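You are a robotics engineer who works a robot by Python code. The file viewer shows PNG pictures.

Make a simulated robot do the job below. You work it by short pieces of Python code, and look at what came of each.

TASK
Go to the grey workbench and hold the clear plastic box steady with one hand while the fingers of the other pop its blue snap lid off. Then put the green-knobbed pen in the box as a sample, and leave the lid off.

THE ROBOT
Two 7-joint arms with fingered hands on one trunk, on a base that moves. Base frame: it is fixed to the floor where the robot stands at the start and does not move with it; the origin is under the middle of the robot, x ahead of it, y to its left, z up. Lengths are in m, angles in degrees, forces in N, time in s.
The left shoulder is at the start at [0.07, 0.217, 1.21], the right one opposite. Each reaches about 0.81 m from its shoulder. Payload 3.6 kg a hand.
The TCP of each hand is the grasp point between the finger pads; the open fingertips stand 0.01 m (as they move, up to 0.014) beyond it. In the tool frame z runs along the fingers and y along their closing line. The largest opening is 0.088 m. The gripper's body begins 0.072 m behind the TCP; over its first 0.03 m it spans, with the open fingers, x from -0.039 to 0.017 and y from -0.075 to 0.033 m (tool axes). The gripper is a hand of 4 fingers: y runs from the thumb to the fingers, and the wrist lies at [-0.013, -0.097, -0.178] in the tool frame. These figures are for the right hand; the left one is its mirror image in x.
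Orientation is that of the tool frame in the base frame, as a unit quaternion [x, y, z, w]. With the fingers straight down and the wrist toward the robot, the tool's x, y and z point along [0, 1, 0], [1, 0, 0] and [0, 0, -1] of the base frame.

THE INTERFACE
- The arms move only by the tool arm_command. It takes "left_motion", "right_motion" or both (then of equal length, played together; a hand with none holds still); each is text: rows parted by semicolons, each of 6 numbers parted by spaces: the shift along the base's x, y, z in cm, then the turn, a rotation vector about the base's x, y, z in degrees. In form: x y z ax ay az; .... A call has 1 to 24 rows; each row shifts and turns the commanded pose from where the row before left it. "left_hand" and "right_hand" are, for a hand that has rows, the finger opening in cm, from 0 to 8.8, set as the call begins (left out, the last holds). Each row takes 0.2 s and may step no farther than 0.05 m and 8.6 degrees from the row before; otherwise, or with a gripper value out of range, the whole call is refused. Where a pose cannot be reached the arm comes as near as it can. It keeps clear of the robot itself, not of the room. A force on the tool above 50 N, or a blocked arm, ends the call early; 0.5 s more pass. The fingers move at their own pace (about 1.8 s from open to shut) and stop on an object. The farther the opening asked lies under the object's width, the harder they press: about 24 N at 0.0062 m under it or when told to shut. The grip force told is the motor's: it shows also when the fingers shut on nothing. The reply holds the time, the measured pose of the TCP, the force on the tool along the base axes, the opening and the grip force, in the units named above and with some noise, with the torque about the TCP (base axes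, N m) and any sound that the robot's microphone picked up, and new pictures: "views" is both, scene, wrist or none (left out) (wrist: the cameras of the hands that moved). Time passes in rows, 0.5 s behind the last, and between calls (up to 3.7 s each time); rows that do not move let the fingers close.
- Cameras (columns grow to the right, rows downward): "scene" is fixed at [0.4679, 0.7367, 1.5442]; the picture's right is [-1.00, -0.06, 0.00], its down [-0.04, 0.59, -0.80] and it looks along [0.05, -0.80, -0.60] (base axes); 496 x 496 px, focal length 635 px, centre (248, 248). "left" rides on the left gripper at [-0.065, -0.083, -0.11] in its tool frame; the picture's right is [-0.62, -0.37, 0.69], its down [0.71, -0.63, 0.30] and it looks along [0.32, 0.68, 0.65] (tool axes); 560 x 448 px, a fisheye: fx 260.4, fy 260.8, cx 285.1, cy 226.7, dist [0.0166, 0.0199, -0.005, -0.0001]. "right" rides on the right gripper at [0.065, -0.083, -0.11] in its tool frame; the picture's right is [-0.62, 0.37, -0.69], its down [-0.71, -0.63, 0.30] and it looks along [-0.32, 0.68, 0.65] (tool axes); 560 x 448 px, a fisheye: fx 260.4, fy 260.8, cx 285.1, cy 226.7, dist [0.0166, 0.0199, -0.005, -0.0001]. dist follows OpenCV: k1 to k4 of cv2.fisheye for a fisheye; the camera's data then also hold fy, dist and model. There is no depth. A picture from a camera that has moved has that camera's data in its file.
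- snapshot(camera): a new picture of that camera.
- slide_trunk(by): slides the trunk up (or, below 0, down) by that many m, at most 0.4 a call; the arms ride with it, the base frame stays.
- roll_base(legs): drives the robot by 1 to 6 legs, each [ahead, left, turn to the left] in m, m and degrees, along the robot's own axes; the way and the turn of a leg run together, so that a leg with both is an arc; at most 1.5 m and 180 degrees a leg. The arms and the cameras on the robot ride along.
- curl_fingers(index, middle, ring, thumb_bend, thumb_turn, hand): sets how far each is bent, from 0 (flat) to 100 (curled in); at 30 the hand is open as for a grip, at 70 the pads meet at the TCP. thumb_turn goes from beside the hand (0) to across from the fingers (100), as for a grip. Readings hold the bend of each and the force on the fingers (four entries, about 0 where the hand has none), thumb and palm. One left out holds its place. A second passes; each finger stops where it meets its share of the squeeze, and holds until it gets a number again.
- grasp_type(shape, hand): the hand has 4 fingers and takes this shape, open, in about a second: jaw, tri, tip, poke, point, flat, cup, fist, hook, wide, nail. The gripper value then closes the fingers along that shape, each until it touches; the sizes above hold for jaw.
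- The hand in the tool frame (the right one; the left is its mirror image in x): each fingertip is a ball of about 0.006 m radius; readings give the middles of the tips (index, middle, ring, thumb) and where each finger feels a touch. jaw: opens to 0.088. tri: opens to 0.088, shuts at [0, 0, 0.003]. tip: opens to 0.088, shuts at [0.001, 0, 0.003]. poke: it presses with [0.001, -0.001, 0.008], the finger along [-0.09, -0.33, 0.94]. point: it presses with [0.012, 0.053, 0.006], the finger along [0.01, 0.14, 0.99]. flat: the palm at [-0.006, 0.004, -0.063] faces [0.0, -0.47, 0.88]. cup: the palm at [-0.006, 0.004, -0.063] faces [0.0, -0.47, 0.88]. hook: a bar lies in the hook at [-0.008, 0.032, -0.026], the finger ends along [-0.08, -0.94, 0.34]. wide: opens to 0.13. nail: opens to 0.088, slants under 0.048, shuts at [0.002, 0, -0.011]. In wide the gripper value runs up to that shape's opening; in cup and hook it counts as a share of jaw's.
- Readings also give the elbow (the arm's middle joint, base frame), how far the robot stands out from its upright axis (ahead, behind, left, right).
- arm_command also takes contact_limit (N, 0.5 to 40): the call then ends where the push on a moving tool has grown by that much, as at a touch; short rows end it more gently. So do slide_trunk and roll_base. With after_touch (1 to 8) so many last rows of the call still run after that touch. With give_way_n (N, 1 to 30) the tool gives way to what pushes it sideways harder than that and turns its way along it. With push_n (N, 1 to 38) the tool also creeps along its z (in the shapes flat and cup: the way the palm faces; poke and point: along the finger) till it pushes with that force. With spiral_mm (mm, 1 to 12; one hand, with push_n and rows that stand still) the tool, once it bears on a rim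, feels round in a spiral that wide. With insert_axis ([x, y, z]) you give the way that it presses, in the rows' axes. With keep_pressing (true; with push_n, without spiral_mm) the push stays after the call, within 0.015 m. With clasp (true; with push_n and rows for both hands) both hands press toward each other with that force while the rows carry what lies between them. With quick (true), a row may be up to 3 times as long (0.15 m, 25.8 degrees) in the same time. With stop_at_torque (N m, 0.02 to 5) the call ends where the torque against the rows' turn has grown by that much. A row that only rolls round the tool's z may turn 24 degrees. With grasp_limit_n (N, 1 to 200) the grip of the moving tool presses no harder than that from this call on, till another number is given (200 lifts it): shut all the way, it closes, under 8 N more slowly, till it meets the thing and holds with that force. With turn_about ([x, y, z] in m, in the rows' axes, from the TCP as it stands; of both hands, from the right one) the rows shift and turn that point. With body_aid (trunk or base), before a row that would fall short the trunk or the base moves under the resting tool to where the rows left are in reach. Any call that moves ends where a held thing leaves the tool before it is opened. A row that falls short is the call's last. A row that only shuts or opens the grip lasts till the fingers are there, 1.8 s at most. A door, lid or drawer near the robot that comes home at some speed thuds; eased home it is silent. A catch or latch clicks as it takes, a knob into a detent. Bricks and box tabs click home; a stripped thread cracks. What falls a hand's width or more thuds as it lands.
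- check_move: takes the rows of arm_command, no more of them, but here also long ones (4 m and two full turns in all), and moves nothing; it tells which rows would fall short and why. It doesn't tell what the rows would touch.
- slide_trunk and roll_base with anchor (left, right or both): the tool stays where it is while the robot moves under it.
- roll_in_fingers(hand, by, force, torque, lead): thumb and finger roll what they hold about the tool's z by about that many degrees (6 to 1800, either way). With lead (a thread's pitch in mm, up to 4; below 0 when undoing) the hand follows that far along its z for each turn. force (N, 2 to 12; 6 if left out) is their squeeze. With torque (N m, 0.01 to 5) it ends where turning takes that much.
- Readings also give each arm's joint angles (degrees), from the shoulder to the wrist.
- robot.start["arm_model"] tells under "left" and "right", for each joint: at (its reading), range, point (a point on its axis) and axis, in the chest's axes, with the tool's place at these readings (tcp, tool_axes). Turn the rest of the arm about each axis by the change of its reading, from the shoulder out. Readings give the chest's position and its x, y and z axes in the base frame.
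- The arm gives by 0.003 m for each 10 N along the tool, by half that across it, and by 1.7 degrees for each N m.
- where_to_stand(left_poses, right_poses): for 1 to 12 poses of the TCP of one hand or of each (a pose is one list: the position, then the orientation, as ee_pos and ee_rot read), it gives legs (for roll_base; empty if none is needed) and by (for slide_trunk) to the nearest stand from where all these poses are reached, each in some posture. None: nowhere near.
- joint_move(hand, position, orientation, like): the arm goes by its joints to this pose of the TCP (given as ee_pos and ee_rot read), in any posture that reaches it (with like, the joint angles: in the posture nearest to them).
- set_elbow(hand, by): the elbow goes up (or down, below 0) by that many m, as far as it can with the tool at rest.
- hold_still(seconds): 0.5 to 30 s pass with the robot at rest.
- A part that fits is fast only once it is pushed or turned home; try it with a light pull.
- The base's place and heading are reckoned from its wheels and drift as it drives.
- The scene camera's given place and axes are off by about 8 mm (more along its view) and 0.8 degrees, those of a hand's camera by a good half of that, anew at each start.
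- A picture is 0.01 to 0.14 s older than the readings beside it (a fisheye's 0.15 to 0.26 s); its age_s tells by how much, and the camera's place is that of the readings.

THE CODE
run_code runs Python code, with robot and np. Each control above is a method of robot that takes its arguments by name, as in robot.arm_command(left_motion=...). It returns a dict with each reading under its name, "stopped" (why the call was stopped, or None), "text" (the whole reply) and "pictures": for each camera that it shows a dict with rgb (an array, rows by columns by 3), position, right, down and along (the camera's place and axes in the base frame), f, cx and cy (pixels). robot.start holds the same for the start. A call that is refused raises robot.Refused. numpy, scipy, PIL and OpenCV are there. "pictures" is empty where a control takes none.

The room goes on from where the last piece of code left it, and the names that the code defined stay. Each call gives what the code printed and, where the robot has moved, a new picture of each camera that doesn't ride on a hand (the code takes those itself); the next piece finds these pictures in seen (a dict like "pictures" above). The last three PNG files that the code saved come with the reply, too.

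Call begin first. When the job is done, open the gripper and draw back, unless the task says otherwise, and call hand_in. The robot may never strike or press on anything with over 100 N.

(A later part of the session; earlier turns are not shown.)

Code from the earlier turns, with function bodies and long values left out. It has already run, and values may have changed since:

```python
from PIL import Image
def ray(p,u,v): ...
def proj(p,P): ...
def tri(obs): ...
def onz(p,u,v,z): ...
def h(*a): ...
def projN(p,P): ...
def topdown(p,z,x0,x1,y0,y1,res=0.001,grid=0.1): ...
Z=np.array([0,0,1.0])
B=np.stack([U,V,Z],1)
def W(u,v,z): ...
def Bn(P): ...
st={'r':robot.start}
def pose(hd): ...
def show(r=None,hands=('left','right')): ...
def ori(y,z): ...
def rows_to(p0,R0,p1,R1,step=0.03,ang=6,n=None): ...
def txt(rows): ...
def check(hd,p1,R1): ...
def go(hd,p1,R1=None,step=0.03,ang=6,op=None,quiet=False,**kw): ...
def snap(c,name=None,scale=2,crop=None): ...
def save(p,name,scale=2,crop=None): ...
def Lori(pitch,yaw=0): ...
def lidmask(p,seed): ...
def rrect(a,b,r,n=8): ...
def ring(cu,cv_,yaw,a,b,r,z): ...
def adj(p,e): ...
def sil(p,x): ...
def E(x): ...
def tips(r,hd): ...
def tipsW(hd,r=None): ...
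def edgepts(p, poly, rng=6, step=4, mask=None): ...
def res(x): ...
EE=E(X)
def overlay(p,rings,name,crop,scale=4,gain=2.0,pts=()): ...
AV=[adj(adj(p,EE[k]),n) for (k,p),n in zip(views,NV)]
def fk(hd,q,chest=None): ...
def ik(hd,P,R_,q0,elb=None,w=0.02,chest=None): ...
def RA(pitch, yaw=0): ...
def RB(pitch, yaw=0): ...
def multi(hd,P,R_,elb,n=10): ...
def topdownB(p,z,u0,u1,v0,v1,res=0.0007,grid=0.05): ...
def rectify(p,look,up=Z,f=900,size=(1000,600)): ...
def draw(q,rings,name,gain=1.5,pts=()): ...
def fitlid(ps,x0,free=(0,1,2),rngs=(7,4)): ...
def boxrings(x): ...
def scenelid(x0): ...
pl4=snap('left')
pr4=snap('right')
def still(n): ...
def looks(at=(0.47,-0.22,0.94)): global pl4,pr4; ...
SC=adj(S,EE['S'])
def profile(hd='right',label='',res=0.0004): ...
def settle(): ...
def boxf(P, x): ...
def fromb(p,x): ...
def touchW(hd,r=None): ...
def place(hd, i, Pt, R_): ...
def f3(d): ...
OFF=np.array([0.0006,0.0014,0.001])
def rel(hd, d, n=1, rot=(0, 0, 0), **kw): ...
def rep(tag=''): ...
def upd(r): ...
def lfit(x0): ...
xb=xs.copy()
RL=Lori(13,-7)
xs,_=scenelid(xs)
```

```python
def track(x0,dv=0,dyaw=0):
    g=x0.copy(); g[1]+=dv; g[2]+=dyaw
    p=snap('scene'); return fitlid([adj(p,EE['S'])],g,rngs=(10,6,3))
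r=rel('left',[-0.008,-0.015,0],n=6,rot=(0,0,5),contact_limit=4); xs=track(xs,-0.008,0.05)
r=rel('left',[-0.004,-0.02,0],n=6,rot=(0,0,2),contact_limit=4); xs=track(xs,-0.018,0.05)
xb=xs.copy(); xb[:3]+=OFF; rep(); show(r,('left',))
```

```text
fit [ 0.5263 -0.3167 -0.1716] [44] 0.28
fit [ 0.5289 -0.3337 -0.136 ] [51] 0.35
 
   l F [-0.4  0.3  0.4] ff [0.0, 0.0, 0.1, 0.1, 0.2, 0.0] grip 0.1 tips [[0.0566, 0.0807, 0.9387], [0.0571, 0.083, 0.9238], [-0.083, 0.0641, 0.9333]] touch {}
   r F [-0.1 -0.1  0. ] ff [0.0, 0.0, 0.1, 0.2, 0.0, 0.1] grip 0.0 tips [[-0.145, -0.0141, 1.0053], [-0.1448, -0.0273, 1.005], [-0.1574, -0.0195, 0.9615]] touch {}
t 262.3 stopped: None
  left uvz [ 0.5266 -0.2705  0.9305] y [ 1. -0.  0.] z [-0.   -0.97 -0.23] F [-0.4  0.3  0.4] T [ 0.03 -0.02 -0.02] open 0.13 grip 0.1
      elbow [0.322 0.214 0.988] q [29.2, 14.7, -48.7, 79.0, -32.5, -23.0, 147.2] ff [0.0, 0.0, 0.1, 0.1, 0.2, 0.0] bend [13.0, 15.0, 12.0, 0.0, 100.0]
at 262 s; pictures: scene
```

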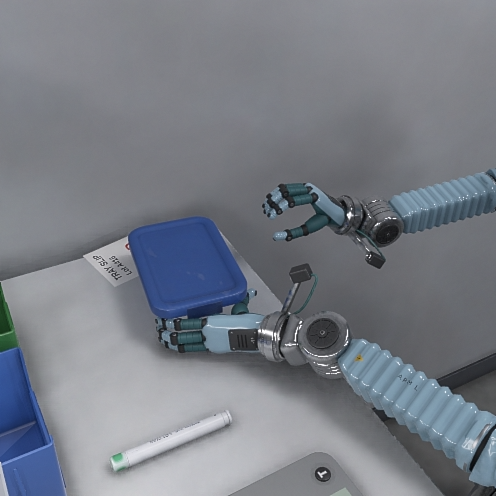

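```python
for k in range(3):
    dyaw=np.clip(-xs[2]*0.06,-0.006,0.006)
    r=rel('left',[-dyaw*0.7,-0.018,0],n=6,contact_limit=4); xs=track(xs,-0.018,0.04)
    xb=xs.copy(); xb[:3]+=OFF; show(r,('left',))
    if r['stopped']: break
rep()
```

```text
fit [ 0.5268 -0.3496 -0.1443] [51] 0.28
t 263.9 stopped: None
  left uvz [ 0.5229 -0.2881  0.9299] y [ 1. -0.  0.] z [-0.   -0.97 -0.23] F [-0.1  0.9  0.5] T [-0.01 -0.01  0.04] open 0.1293 grip 0.0
      elbow [0.318 0.194 0.984] q [30.4, 11.0, -48.3, 75.2, -34.1, -22.7, 147.0] ff [0.3, 0.0, 0.0, 0.0, 0.1, 0.0] bend [12.0, 15.0, 12.0, 0.0, 100.0]
   left_touch [[-0.0054, 0.0675, -0.0094], None, None, None]
fit [ 0.5217 -0.3694 -0.1453] [49] 0.23
t 265.6 stopped: None
  left uvz [ 0.5191 -0.307   0.9299] y [ 1. -0.  0.] z [-0.   -0.97 -0.23] F [-0.2 -0.1  0.5] T [-0.05 -0.02  0.01] open 0.1298 grip 0.0
      elbow [0.314 0.171 0.989] q [31.5, 6.9, -47.6, 71.1, -36.1, -22.2, 147.0] ff [0.5, 0.1, 0.0, 0.0, 0.3, 0.0] bend [14.0, 15.0, 12.0, 0.0, 100.0]
   left_touch [[-0.007, 0.0657, -0.0086], None, None, [-0.0024, -0.0481, -0.0187]]
fit [ 0.5169 -0.3856 -0.1455] [48] 0.27
t 267.2 stopped: None
  left uvz [ 0.5129 -0.3239  0.93  ] y [ 1. -0.  0.] z [-0.   -0.97 -0.23] F [ 0.3 -0.2 -0.2] T [0.01 0.   0.03] open 0.1298 grip 0.1
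      elbow [0.304 0.154 0.993] q [32.4, 3.0, -46.7, 67.0, -38.9, -21.6, 147.6] ff [0.3, 0.1, 0.0, 0.1, 0.2, 0.0] bend [13.0, 15.0, 12.0, 0.0, 100.0]
   left_touch [[-0.0071, 0.0655, -0.01], None, None, None]
 
   l F [ 0.3 -0.2 -0.2] ff [0.3, 0.1, 0.0, 0.1, 0.2, 0.0] grip 0.1 tips [[0.0538, 0.0804, 0.9383], [0.0549, 0.0818, 0.9233], [-0.085, 0.0615, 0.9328]] touch {0: [0.0504, 0.0764, 0.9393]}
   r F [-0.3 -0.1  0.8] ff [0.1, 0.0, 0.0, 0.0, 0.1, 0.1] grip 0.0 tips [[-0.1404, 0.0376, 1.0052], [-0.14, 0.0244, 1.0049], [-0.1528, 0.0321, 0.9614]] touch {}
at 267 s; pictures: scene
```

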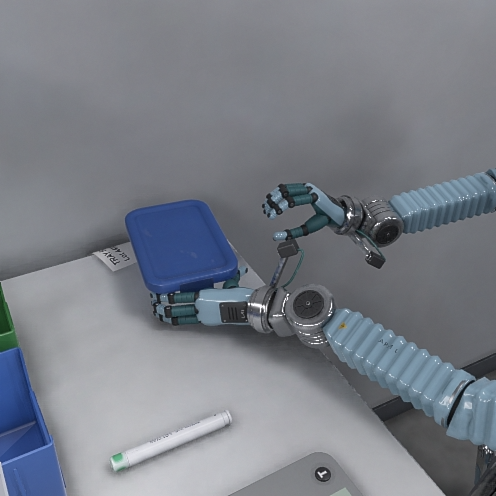

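```python
r=upd(robot.set_elbow(hand='left',by=0.03)); show(r,('left',))
r=rel('left',[0.002,-0.018,0],n=7,rot=(0,0,4),contact_limit=4); xs=track(xs,-0.018,0.05); show(r,('left',))
for k in range(4):
    if r['stopped']: break
    r=rel('left',[0.001,-0.012,0],n=6,contact_limit=4); xs=track(xs,-0.010,0.0)
    xb=xs.copy(); xb[:3]+=OFF; show(r,('left',))
    if r['left_wrist_force'] and Bn(r['left_wrist_force'])[1]>2.5: break
rep()
looks((0.47,-0.36,0.94))
```

```text
t 268.4 stopped: None
  left uvz [ 0.5142 -0.3237  0.9291] y [1. 0. 0.] z [ 0.   -0.97 -0.23] F [-0.1  0.9 -0.2] T [ 0.   -0.01  0.  ] open 0.1298 grip 0.1
      elbow [0.349 0.164 1.021] q [43.6, 10.4, -66.4, 67.0, -38.5, -29.0, 168.9] ff [0.2, 0.0, 0.0, 0.0, 0.2, 0.1] bend [13.0, 15.0, 12.0, 0.0, 100.0]
fit [ 0.5208 -0.4023 -0.1619] [45] 0.24
t 270.2 stopped: None
  left uvz [ 0.5163 -0.3412  0.9301] y [ 1.    0.07 -0.  ] z [ 0.07 -0.97 -0.23] F [-0.8 -0.3  0.8] T [ 0.    0.   -0.02] open 0.1298 grip 0.0
      elbow [0.326 0.138 1.012] q [40.3, 2.3, -57.8, 60.6, -43.9, -29.2, 164.4] ff [0.2, 0.0, 0.1, 0.1, 0.4, 0.0] bend [13.0, 15.0, 12.0, 0.0, 100.0]
   left_touch [None, None, None, [0.0005, -0.044, -0.024]]
fit [ 0.5212 -0.4147 -0.1695] [37] 0.21
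t 271.9 stopped: None
  left uvz [ 0.5169 -0.3543  0.9295] y [ 1.    0.07 -0.  ] z [ 0.07 -0.97 -0.23] F [0.2 0.6 0.3] T [-0.   -0.02 -0.01] open 0.1298 grip 0.1
      elbow [0.322 0.122 1.018] q [41.6, -0.7, -57.3, 56.1, -45.8, -28.1, 166.0] ff [0.3, 0.0, 0.0, 0.0, 0.2, 0.1] bend [13.0, 15.0, 12.0, 0.0, 100.0]
fit [ 0.5225 -0.4219 -0.1892] [34] 0.23
t 273.6 stopped: None
  left uvz [ 0.5196 -0.3637  0.9306] y [1.   0.07 0.  ] z [ 0.07 -0.97 -0.23] F [-1.4  3.4 -0.2] T [-0.06 -0.01  0.02] open 0.1296 grip 0.1
      elbow [0.323 0.109 1.031] q [45.3, -2.3, -61.4, 51.3, -46.1, -28.5, 171.2] ff [1.8, 0.1, 0.1, 0.1, 2.6, 0.1] bend [11.0, 15.0, 12.0, 0.0, 100.0]
   left_touch [[-0.009, 0.0474, -0.04], None, None, [0.0006, -0.0437, -0.0281]]
 
   l F [-1.4  3.4 -0.2] ff [1.8, 0.1, 0.1, 0.1, 2.6, 0.1] grip 0.1 tips [[0.0529, 0.0851, 0.938], [0.051, 0.0855, 0.9239], [-0.0858, 0.0501, 0.9338]] touch {0: [0.0223, 0.1029, 0.9486], 3: [-0.0634, 0.0706, 0.9363]}
   r F [ 0.6  0.1 -0.6] ff [0.1, 0.1, 0.1, 0.1, 0.0, 0.1] grip 0.1 tips [[-0.1545, 0.0667, 1.0057], [-0.1535, 0.0535, 1.0053], [-0.1665, 0.0606, 0.9618]] touch {}
at 274 s; pictures: scene, b.png, a.png
```

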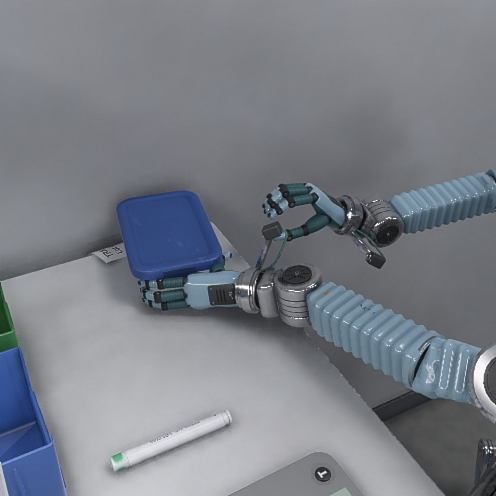

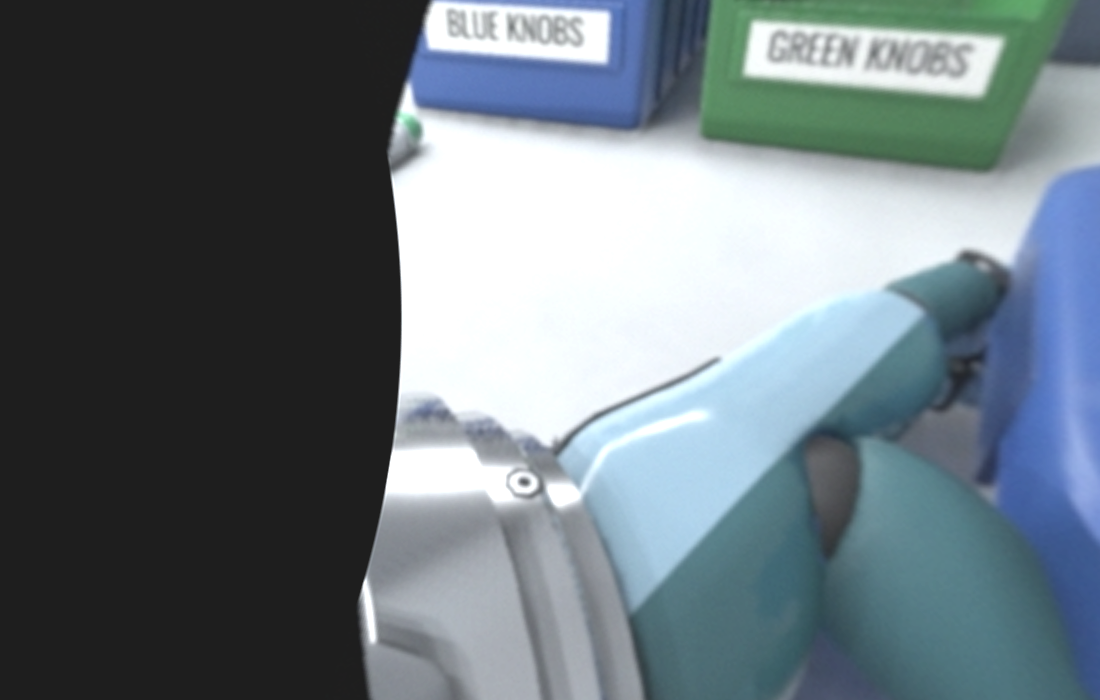

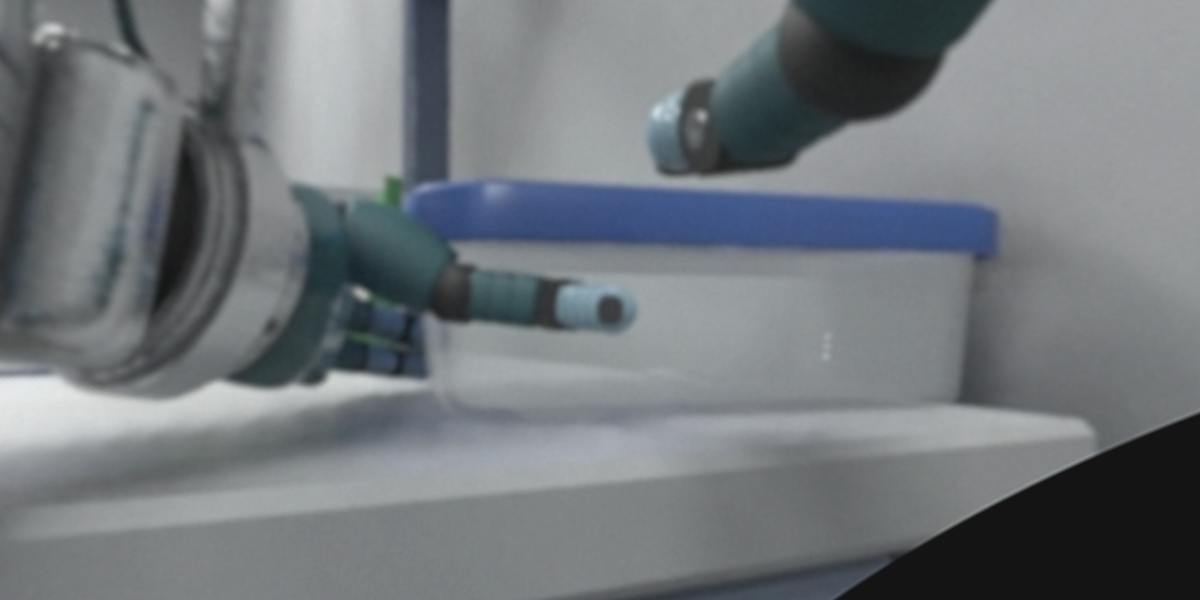

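```python
def looks(at=(0.47,-0.36,0.94),atl=(0.50,-0.38,0.94)):
    global pl4,pr4
    pl4=snap('left'); pr4=snap('right')
    q=rectify(adj(pl4,EE['L']),W(*atl),f=600,size=(1100,700)); draw(q,[],'b.png',gain=1.3)
    q=rectify(adj(pr4,EE['R']),W(*at),f=750,size=(1200,600)); draw(q,[],'a.png',gain=1.2)
r=rel('left',[0.001,0.012,0],n=3)
r=go('left',B@fromb([0.0,0.075,0.9295],xb),Lori(13,-11),step=0.002,ang=1.5,contact_limit=3); 
xs=track(xs); xb=xs.copy(); xb[:3]+=OFF; rep()
r=rel('left',[0,-0.012,0],n=8,contact_limit=3); rep()
xs=track(xs); xb=xs.copy(); xb[:3]+=OFF; print(boxf(Bn(pose('left')[0]),xb))
```

```text
t 277.3 stopped: None
  left uvz [ 0.5394 -0.3456  0.9281] y [ 0.98 -0.19  0.  ] z [-0.18 -0.96 -0.22] F [-0.2  0.3 -0.5] T [0.05 0.   0.  ] open 0.1295 grip 0.0
      elbow [0.338 0.13  1.032] q [44.9, 2.7, -53.0, 49.4, -35.5, -4.0, 154.4] ff [0.0, 0.0, 0.1, 0.0, 0.0, 0.0] bend [13.0, 15.0, 12.0, 0.0, 100.0]
fit [ 0.5222 -0.4225 -0.1898] [46] 0.24
 
   l F [-0.2  0.3 -0.5] ff [0.0, 0.0, 0.1, 0.0, 0.0, 0.0] grip 0.0 tips [[0.0721, 0.0882, 0.936], [0.0729, 0.09, 0.9213], [-0.0693, 0.0896, 0.9324]] touch {}
   r F [-0.6  0.1 -1. ] ff [0.0, 0.0, 0.0, 0.0, 0.1, 0.1] grip 0.0 tips [[-0.1537, 0.0665, 1.0057], [-0.1527, 0.0533, 1.0054], [-0.1658, 0.0604, 0.9619]] touch {}
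STOP: stopped in row 8 (left hand): the force on the tool changed by as much as was asked; the commanded pose now lies on the row's line, as far along as the tool got
SOUND: heard pop
 stop
   l F [0.7 1.1 0. ] ff [0.1, 0.1, 0.0, 0.0, 0.8, 0.1] grip 0.0 tips [[0.0736, 0.0797, 0.9364], [0.0744, 0.0814, 0.9217], [-0.0671, 0.0815, 0.932]] touch {3: [-0.0463, 0.0854, 0.9342]}
   r F [ 0.4 -0.8  0. ] ff [0.0, 0.1, 0.0, 0.1, 0.0, 0.0] grip 0.0 tips [[-0.1538, 0.0668, 1.006], [-0.1528, 0.0537, 1.0056], [-0.1658, 0.0607, 0.9621]] touch {}
fit [ 0.5235 -0.4215 -0.1907] [40] 0.21
[[0.0024 0.0677 0.9286]]
at 279 s; pictures: scene
```

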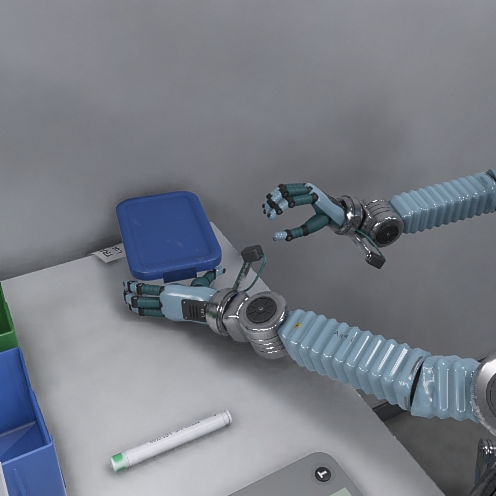

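```python
print(st['r']['text'])
looks()
ps=snap('scene'); save(ps,'c.png',6,(100,170,260,320))
```

```text
clock: 279.3
left_ee_pos: [0.6448, -0.0201, 0.9286]
left_ee_rot: [0.447, 0.643, -0.355, 0.511]
left_wrist_force: [0.0, 1.3, 0.0]
left_ft_torque: [0.01, -0.01, -0.03]
left_opening: 0.1296
left_grip_force: 0.0
left_shape: wide
left_bend: [13.0, 15.0, 12.0, 0.0, 100.0]
left_finger forces: [0.1, 0.1, 0.0, 0.0, 0.8, 0.1]
left_fingertips: [[-0.0051, 0.0699, -0.0125], [0.0096, 0.0707, -0.0109], [0.0234, 0.0716, -0.014], [-0.0006, -0.0708, -0.0126]]
left_touch: [-, -, -, [-0.0018, -0.05, -0.017]]
left_joint angles: [45.4, -0.1, -50.7, 45.9, -36.8, -2.6, 153.2]
left_elbow: [0.2251, 0.2738, 1.0331]
right_ee_pos: [0.4926, -0.0856, 0.9851]
right_ee_rot: [0.42, 0.668, 0.522, 0.325]
right_wrist_force: [0.8, -0.5, 0.0]
right_ft_torque: [-0.02, -0.03, 0.02]
right_opening: 0.0336
right_grip_force: 0.0
right_shape: jaw
right_bend: [55.0, 55.0, 55.0, 53.0, 100.0]
right_finger forces: [0.0, 0.1, 0.0, 0.1, 0.0, 0.0]
right_fingertips: [[0.0047, 0.0223, 0.0032], [-0.0085, 0.022, 0.0031], [-0.023, 0.0227, 0.0009], [-0.0005, -0.0233, 0.0018]]
right_joint angles: [-5.4, 35.7, -18.2, 103.5, 25.6, 27.2, 6.8]
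right_elbow: [0.0201, -0.2924, 0.985]
left joints allow a turn about the tool's z of: [0.0, 0.0]
trunk travel left (down, up): [-0.705, 0.235]
robot x, y, heading: [-0.0568, 0.0773, -0.1]
stands out: [0.772, 0.328, 0.373, 0.447]
chest position: [-0.0561, 0.0809, 1.2154]
chest axes: [[1.0, 0.0013, 0.0002], [-0.0013, 1.0, -0.0003], [-0.0002, 0.0003, 1.0]]
heard: pop
stopped in row 8 (left hand): the force on the tool changed by as much as was asked; the commanded pose now lies on the row's line, as far along as the tool got
at 279 s; pictures: b.png, a.png, c.png
```

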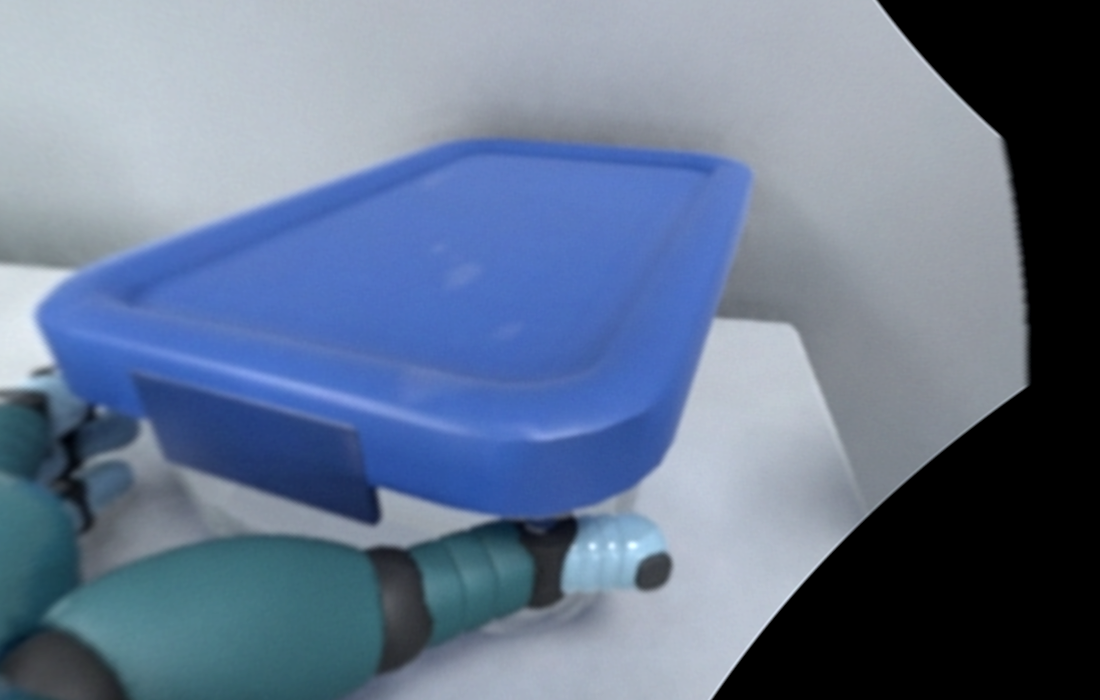

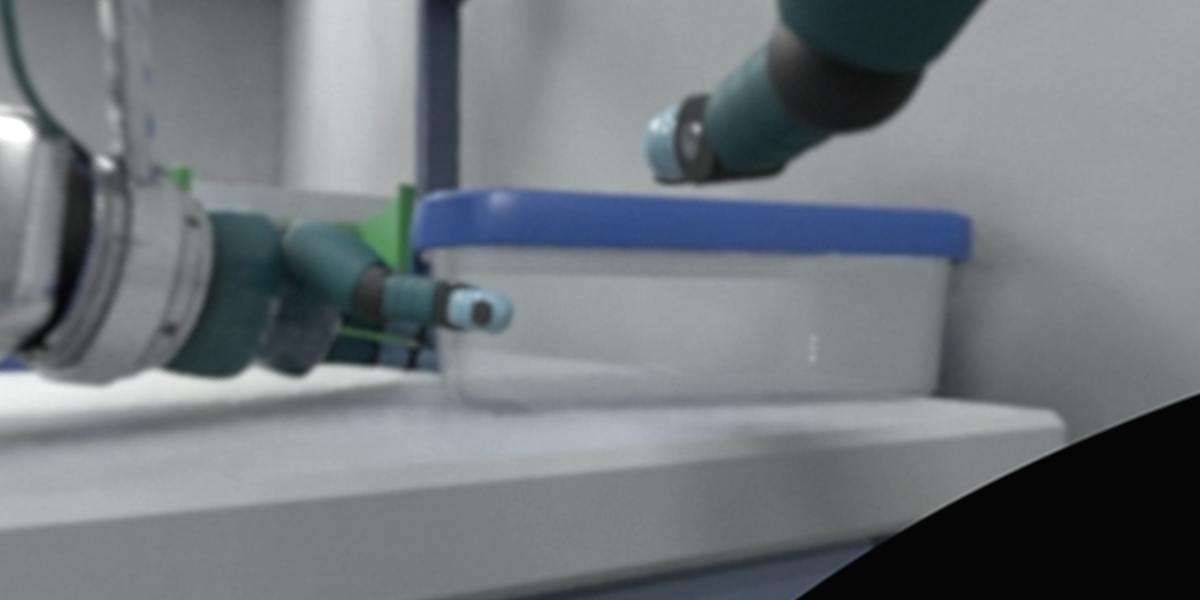

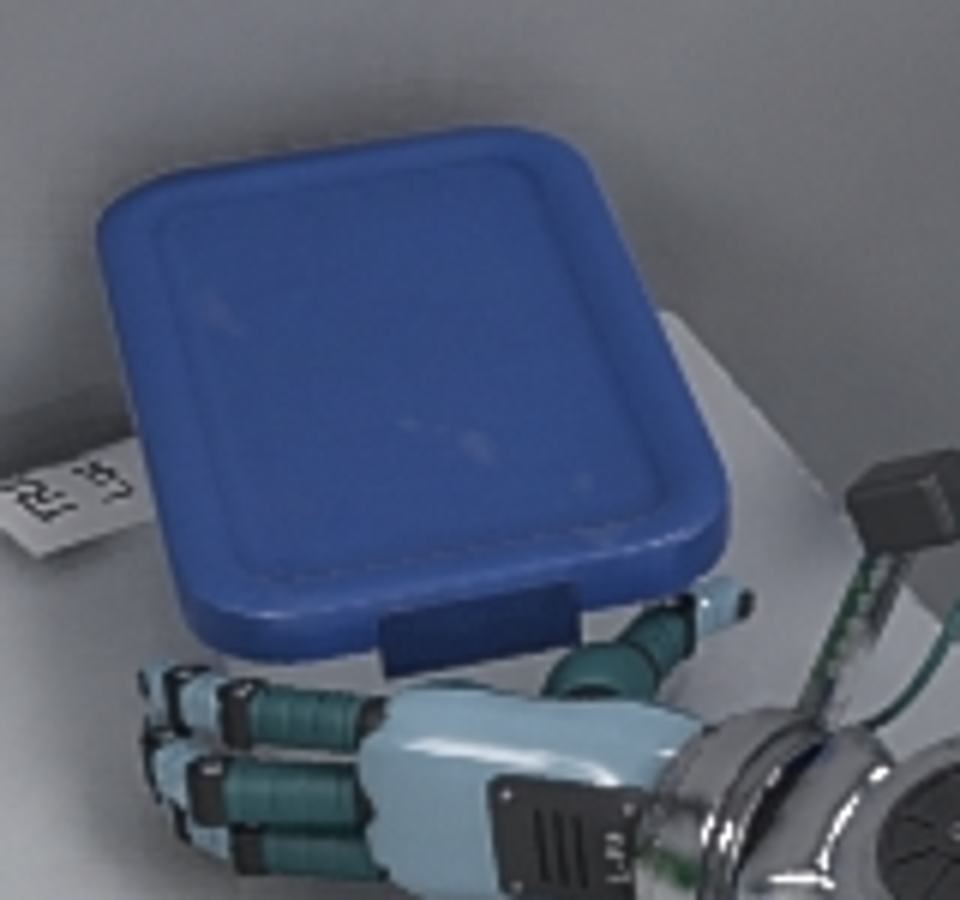

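```python
r=rel('left',[0.002,0.025,0.002],n=4)
r=go('left',W(0.527,-0.25,0.945),Lori(15,0),step=0.01,ang=2)
r=go('left',W(0.527,-0.17,0.95),Lori(15,0),step=0.01,ang=2)
r=upd(robot.set_elbow(hand='left',by=0.03))
xs=track(xs); xb=xs.copy(); xb[:3]+=OFF
r=upd(robot.grasp_type(shape='poke',hand='right')); r=settle()
r=go('right',W(0.42,-0.34,1.06),RA(35,-5),step=0.012,ang=3)
RP=RA(52,-5)
r=go('right',place('right',0,fromb([-0.002,0.04,0.99],xb),RP),RP,step=0.012,ang=3)
print(boxf(tipsW('right'),xb))
```

```text
SOUND: heard snap
t 283.7 stopped: None
  left uvz [ 0.5275 -0.2496  0.9457] y [ 1. -0.  0.] z [-0.   -0.97 -0.26] F [-0.7  0.7 -0.3] T [ 0.01 -0.03  0.01] open 0.1296 grip 0.1
      elbow [0.341 0.235 0.998] q [31.7, 22.2, -53.3, 86.3, -25.3, -27.5, 146.6] ff [0.0, 0.0, 0.0, 0.0, 0.0, 0.1] bend [13.0, 15.0, 12.0, 0.0, 100.0]
t 286.5 stopped: None
  left uvz [ 0.5282 -0.1698  0.9474] y [1. 0. 0.] z [ 0.   -0.97 -0.26] F [ 0.2 -0.5 -1.2] T [ 0.01 -0.01  0.  ] open 0.1296 grip 0.1
      elbow [0.344 0.312 1.005] q [24.3, 37.2, -50.1, 102.0, -23.0, -28.1, 148.7] ff [0.1, 0.0, 0.0, 0.0, 0.1, 0.0] bend [13.0, 15.0, 12.0, 0.0, 100.0]
fit [ 0.5236 -0.4214 -0.1894] [48] 0.23
t 291.9 stopped: None
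  right uvz [ 0.4182 -0.3409  1.0592] y [ 0.57 -0.05  0.82] z [ 0.82 -0.07 -0.57] F [-0.5 -0.  -0.1] T [-0.01 -0.02  0.02] open 0.0001 grip 0.1
      elbow [-0.093 -0.309  1.004] q [9.8, 40.7, -16.2, 115.6, 32.6, -16.1, 11.2] ff [0.0, 0.0, 0.0, 0.0, 0.0, 0.0] bend [71.0, 93.0, 95.0, 100.0, 100.0]
t 294.7 stopped: None
  right uvz [ 0.5287 -0.3805  0.99  ] y [ 0.79 -0.07  0.62] z [ 0.61 -0.06 -0.79] F [0.1 0.5 0. ] T [ 0.01 -0.01  0.02] open 0.0001 grip 0.0
      elbow [ 0.025 -0.33   1.038] q [40.8, 32.1, -38.8, 81.3, 45.7, -24.1, 1.2] ff [0.1, 0.0, 0.0, 0.0, 0.0, 0.0] bend [71.0, 93.0, 95.0, 100.0, 100.0]
[[-0.0009  0.0419  0.9888]
 [-0.0299  0.0301  1.0195]
 [-0.0336  0.0151  1.0229]
 [-0.0258  0.0425  1.0158]]
at 295 s; pictures: scene
```

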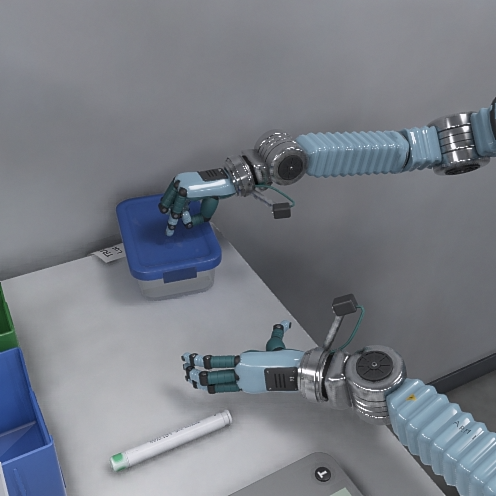

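```python
r=rel('right',[0,0,-0.023],n=14,contact_limit=4); rep()
Fz=Bn(settle()['right_wrist_force'])[2]; print(Fz)
if Fz<3: r=rel('right',[0,0,-0.0012],n=2); rep()
r=rel('right',[-0.006,0.04,0],n=10); xs=track(xs,0.037,0.05); xb=xs.copy(); xb[:3]+=OFF; rep()
r=rel('right',[-0.002,0.04,0],n=10); xs=track(xs,0.04,0.05); xb=xs.copy(); xb[:3]+=OFF; rep()
```

```text
l F [ 0.1 -0.3 -0.3] ff [0.0, 0.0, 0.0, 0.0, 0.1, 0.0] grip 0.1 tips [[0.0219, 0.2702, 0.9566], [0.0223, 0.2725, 0.942], [-0.1164, 0.2446, 0.9519]] touch {}
   r F [-0.6  0.2  3.2] ff [3.0, 0.0, 0.0, 0.0, 0.0, 0.0] grip 0.1 tips [[-0.0011, 0.0424, 0.9688], [-0.0303, 0.0308, 0.9994], [-0.0262, 0.0431, 0.9956]] touch {0: [-0.0003, 0.0428, 0.9651]}
3.1
fit [ 0.5194 -0.3837 -0.096 ] [46] 0.32
 
   l F [ 0.5 -0.5  0. ] ff [0.1, 0.1, 0.1, 0.0, 0.0, 0.0] grip 0.1 tips [[0.055, 0.2294, 0.9563], [0.0556, 0.2317, 0.9417], [-0.0851, 0.2168, 0.9516]] touch {}
   r F [-0.1 -1.1  4.6] ff [3.7, 0.0, 0.0, 0.0, 0.0, 0.0] grip 0.0 tips [[-0.0016, 0.0431, 0.9684], [-0.0301, 0.0344, 1.0002], [-0.0257, 0.0464, 0.9959]] touch {0: [-0.0024, 0.043, 0.9644]}
fit [ 0.5249 -0.3461 -0.0535] [50] 0.3
 
   l F [ 0.3 -0.3 -0.3] ff [0.0, 0.1, 0.0, 0.1, 0.0, 0.0] grip 0.0 tips [[0.0622, 0.1888, 0.9558], [0.063, 0.191, 0.9412], [-0.0783, 0.1822, 0.9511]] touch {}
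   r F [ 0.8 -0.5  3.1] ff [2.5, 0.0, 0.1, 0.0, 0.1, 0.0] grip 0.0 tips [[-0.0045, 0.0443, 0.97], [-0.0362, 0.0368, 0.9994], [-0.0309, 0.0483, 0.9957]] touch {0: [-0.0027, 0.0429, 0.9661]}
at 304 s; pictures: scene
```

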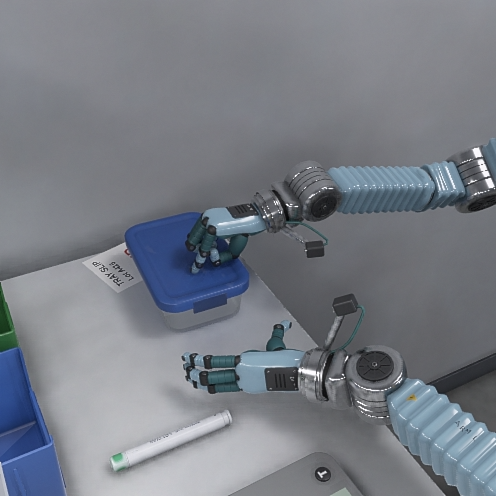

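```python
r=rel('right',[0.0,0.04,-0.0003],n=10); xs=track(xs,0.04,0.03); xb=xs.copy(); xb[:3]+=OFF; rep()
x1=lfit(xb)
looks((0.47,-0.26,0.94),(0.53,-0.24,0.94))
```

```text
fit [ 0.5267 -0.307  -0.0042] [42] 0.23
 
   l F [ 0.1  0.8 -1. ] ff [0.1, 0.0, 0.0, 0.1, 0.1, 0.1] grip 0.0 tips [[0.0695, 0.1462, 0.956], [0.0703, 0.1485, 0.9414], [-0.0712, 0.1466, 0.9513]] touch {}
   r F [-0.7 -1.8  4.2] ff [3.9, 0.0, 0.0, 0.0, 0.0, 0.1] grip 0.1 tips [[-0.0033, 0.0447, 0.9694], [-0.0353, 0.0387, 0.9988], [-0.0295, 0.05, 0.9951]] touch {0: [-0.0037, 0.0439, 0.9649]}
fit [ 0.5263 -0.3088 -0.009 ] [50] 0.44
at 306 s; pictures: scene, b.png, a.png
```

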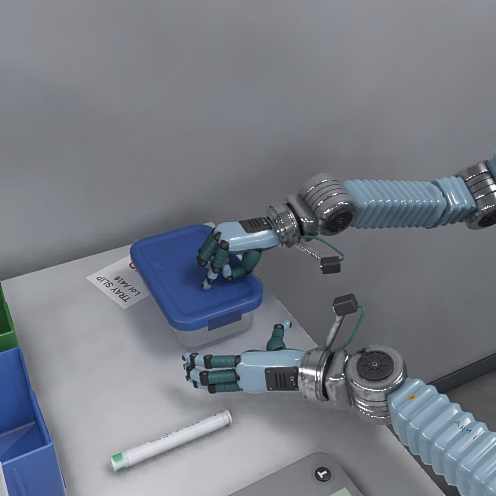

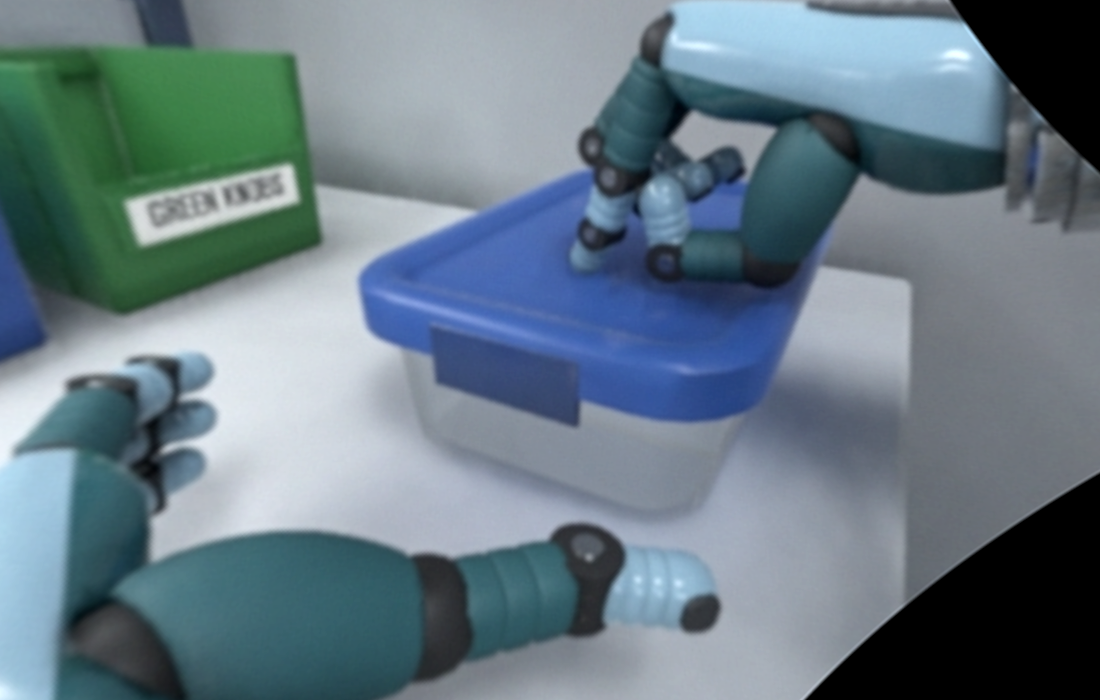

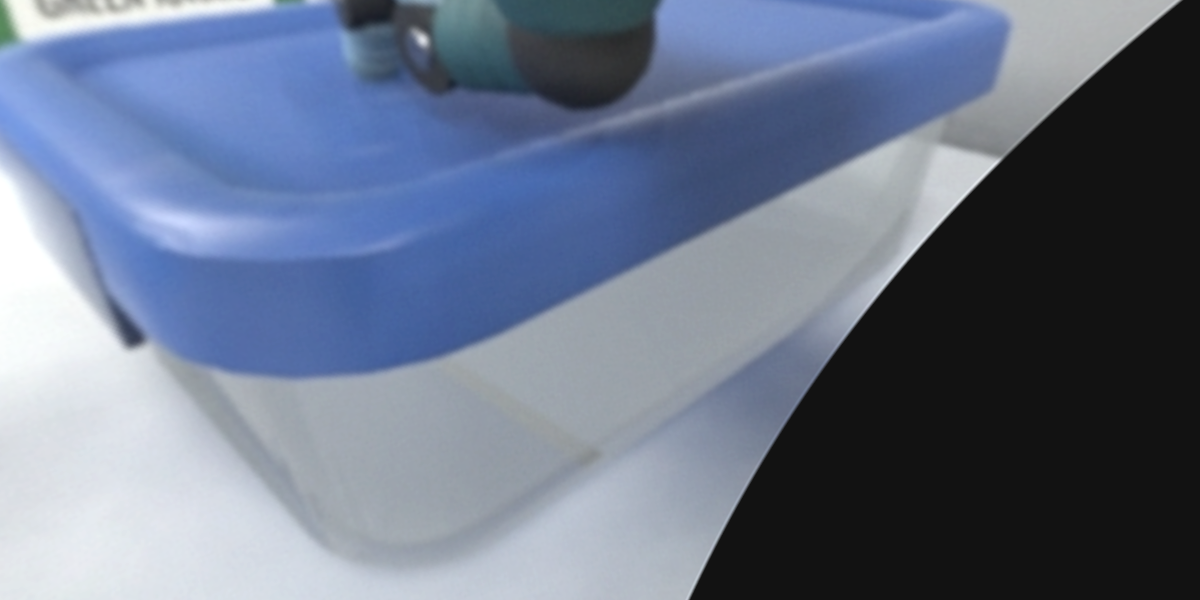

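```python
ps=snap('scene'); q=adj(ps,EE['S'])
a=topdownB(SC,0.9005,0.40,0.72,-0.54,-0.26,0.0005); b=topdownB(q,0.9005,0.40,0.72,-0.54,-0.26,0.0005); c=topdownB(AV[2],0.9005,0.40,0.72,-0.54,-0.26,0.0005)
Image.fromarray(np.hstack([c,a,b])).save('a.png')
```

```text
at 306 s; pictures: a.png
```

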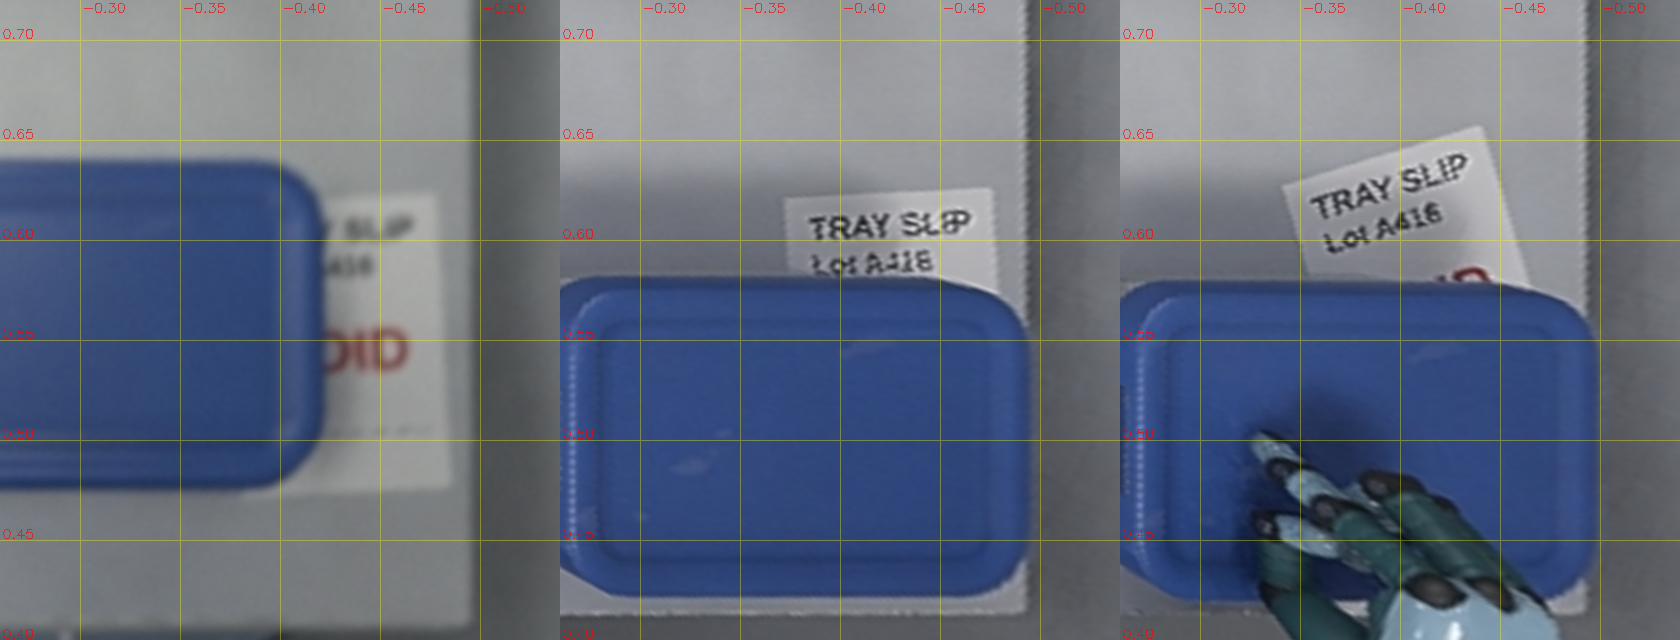

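```python
r=rel('right',[0,0,0.035],n=4)
r=go('right',W(0.43,-0.29,1.06),RA(38,0),step=0.012,ang=3)
r=upd(robot.grasp_type(shape='jaw',hand='right'))
r=go('right',W(0.40,-0.275,1.02),RA(20,0),step=0.012,ang=3,op=3.0)
xs=track(xs); xb=xs.copy(); xb[:3]+=OFF
RR=RA(10,np.degrees(xb[2]))
r=go('right',B@fromb([-0.11,0.042,0.961],xb),RR,step=0.01,ang=2)
r=settle(); tips(r,'right')
r=go('right',place('right',3,fromb([-0.079,0.042,0.939],xb),RR),RR,step=0.004,contact_limit=2.5)
rep()
```

```text
t 309.5 stopped: None
  right uvz [ 0.4278 -0.289   1.0599] y [0.61 0.   0.79] z [ 0.79 -0.   -0.61] F [ 0.5 -1.3 -0.1] T [-0.04 -0.    0.03] open 0.0001 grip 0.1
      elbow [-0.081 -0.31   1.003] q [13.3, 39.7, -21.9, 118.5, 31.5, -21.4, 12.5] ff [0.0, 0.0, 0.0, 0.0, 0.1, 0.0] bend [71.0, 93.0, 95.0, 100.0, 100.0]
t 312.3 stopped: None
  right uvz [ 0.4006 -0.2741  1.0209] y [ 0.34 -0.01  0.94] z [ 0.94  0.   -0.34] F [ 0.2  0.3 -0.7] T [ 0.03 -0.02 -0.03] open 0.0273 grip 0.0
      elbow [-0.122 -0.264  0.976] q [-2.1, 35.1, -20.5, 114.1, 24.8, 10.3, 7.8] ff [0.1, 0.0, 0.0, 0.0, 0.1, 0.0] bend [59.0, 57.0, 56.0, 59.0, 100.0]
fit [ 0.5265 -0.3068 -0.0057] [53] 0.25
t 314.1 stopped: None
  right uvz [ 0.4185 -0.2641  0.9577] y [0.18 0.   0.98] z [ 0.98  0.   -0.18] F [-0.2 -0.9  0. ] T [ 0.01 -0.04 -0.01] open 0.0305 grip 0.0
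      elbow [-0.089 -0.246  0.959] q [2.4, 28.2, -28.8, 94.5, 19.7, 33.9, 6.7] ff [0.1, 0.0, 0.0, 0.0, 0.0, 0.1] bend [57.0, 57.0, 56.0, 56.0, 100.0]
right jaw bend [57.0, 57.0, 56.0, 56.0, 100.0] open 0.0305 tips [[0.005, 0.0208, 0.0022], [-0.0093, 0.019, 0.0031], [-0.0227, 0.0219, -0.0003], [-0.0004, -0.0221, 0.0013]]
t 317.1 stopped: None
  right uvz [ 0.4489 -0.2634  0.9626] y [ 0.17 -0.    0.99] z [ 0.99 -0.01 -0.17] F [-0.6 -0.2 -0.3] T [0.   0.02 0.01] open 0.0305 grip 0.0
      elbow [-0.061 -0.241  0.956] q [8.1, 24.0, -30.8, 88.8, 18.9, 33.3, 6.7] ff [0.0, 0.0, 0.0, 0.0, 0.0, 0.0] bend [57.0, 57.0, 56.0, 56.0, 100.0]
 
   l F [ 0.1  0.5 -0.2] ff [0.0, 0.1, 0.0, 0.0, 0.1, 0.0] grip 0.0 tips [[0.0698, 0.1461, 0.9556], [0.0706, 0.1483, 0.9409], [-0.0709, 0.1462, 0.9512]] touch {}
   r F [-0.6 -0.2 -0.3] ff [0.0, 0.0, 0.0, 0.0, 0.0, 0.0] grip 0.0 tips [[-0.0727, 0.0467, 0.9827], [-0.0721, 0.0324, 0.9808], [-0.0809, 0.0413, 0.9406]] touch {}
at 317 s; pictures: scene
```

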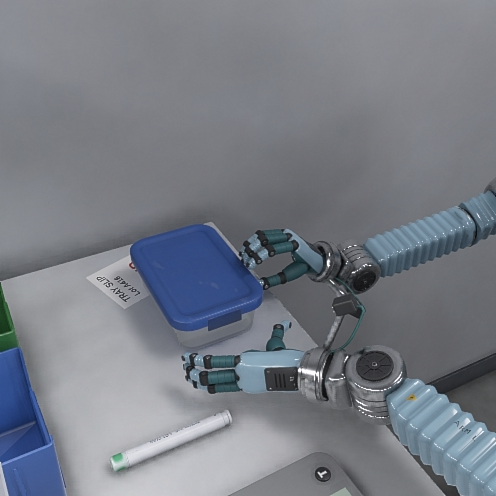

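```python
eu=np.array([np.cos(xb[2]),np.sin(xb[2]),0]); ev=np.array([-eu[1],eu[0],0])
xs_ref=xs.copy()
r=rel('right',eu*0.007+Z*-0.001,n=3)
for dd in [0.002,0.0015,0.0015,0.0015]:
    r=rel('right',eu*dd,n=2); xs,_=scenelid(xs_ref)
    print(boxf(tipsW('right'),xb)[3],r['right_finger forces'],f3(touchW('right')))
    if 'right_touch' in r or r['right_finger forces'][4]>0.3 or np.linalg.norm(xs[:2]-xs_ref[:2])>0.0008: break
print(Bn(pose('right')[0]))
r=upd(robot.arm_command(right_motion=still(6),right_hand=0.6,grasp_limit_n=10))
r=settle(); xs=track(xs); xb=xs.copy(); xb[:3]+=OFF; rep('pinch')
r=upd(robot.curl_fingers(hand='left',index=0,middle=0,ring=0,thumb_bend=8,thumb_turn=100)); r=settle(); tips(r,'left')
looks((0.47,-0.25,0.94),(0.53,-0.24,0.94))
```

```text
fit [ 0.5272 -0.3069 -0.0128] [52] 0.29
[-0.0722  0.0419  0.94  ] [0.1, 0.0, 0.0, 0.0, 0.4, 0.0] {3: [-0.0642, 0.0454, 0.9366]}
[ 0.4577 -0.2627  0.962 ]
fit [ 0.5286 -0.3074 -0.0369] [48] 0.27
pinch 
   l F [-0.1 -0.3 -0.2] ff [0.1, 0.0, 0.0, 0.0, 0.1, 0.0] grip 0.1 tips [[0.0632, 0.1489, 0.9556], [0.0639, 0.1511, 0.9409], [-0.0775, 0.1445, 0.9512]] touch {}
   r F [-0.1 -0.1  1.8] ff [4.8, 3.7, 2.4, 0.0, 10.4, 0.0] grip 10.0 tips [[-0.0677, 0.0462, 0.9733], [-0.0663, 0.0316, 0.973], [-0.073, 0.0398, 0.9493]] touch {0: [-0.0673, 0.0449, 0.9697], 1: [-0.0675, 0.0316, 0.9702], 2: [-0.0706, 0.0174, 0.969], 3: [-0.0722, 0.0401, 0.952]}
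left fingers bend [0.0, 0.0, 0.0, 13.0, 95.0] open 0.1298 tips [[-0.0104, 0.0818, -0.0208], [0.0094, 0.0891, -0.0155], [0.0282, 0.083, -0.0209], [-0.0017, -0.0609, -0.0044]]
at 324 s; pictures: scene, b.png, a.png
```

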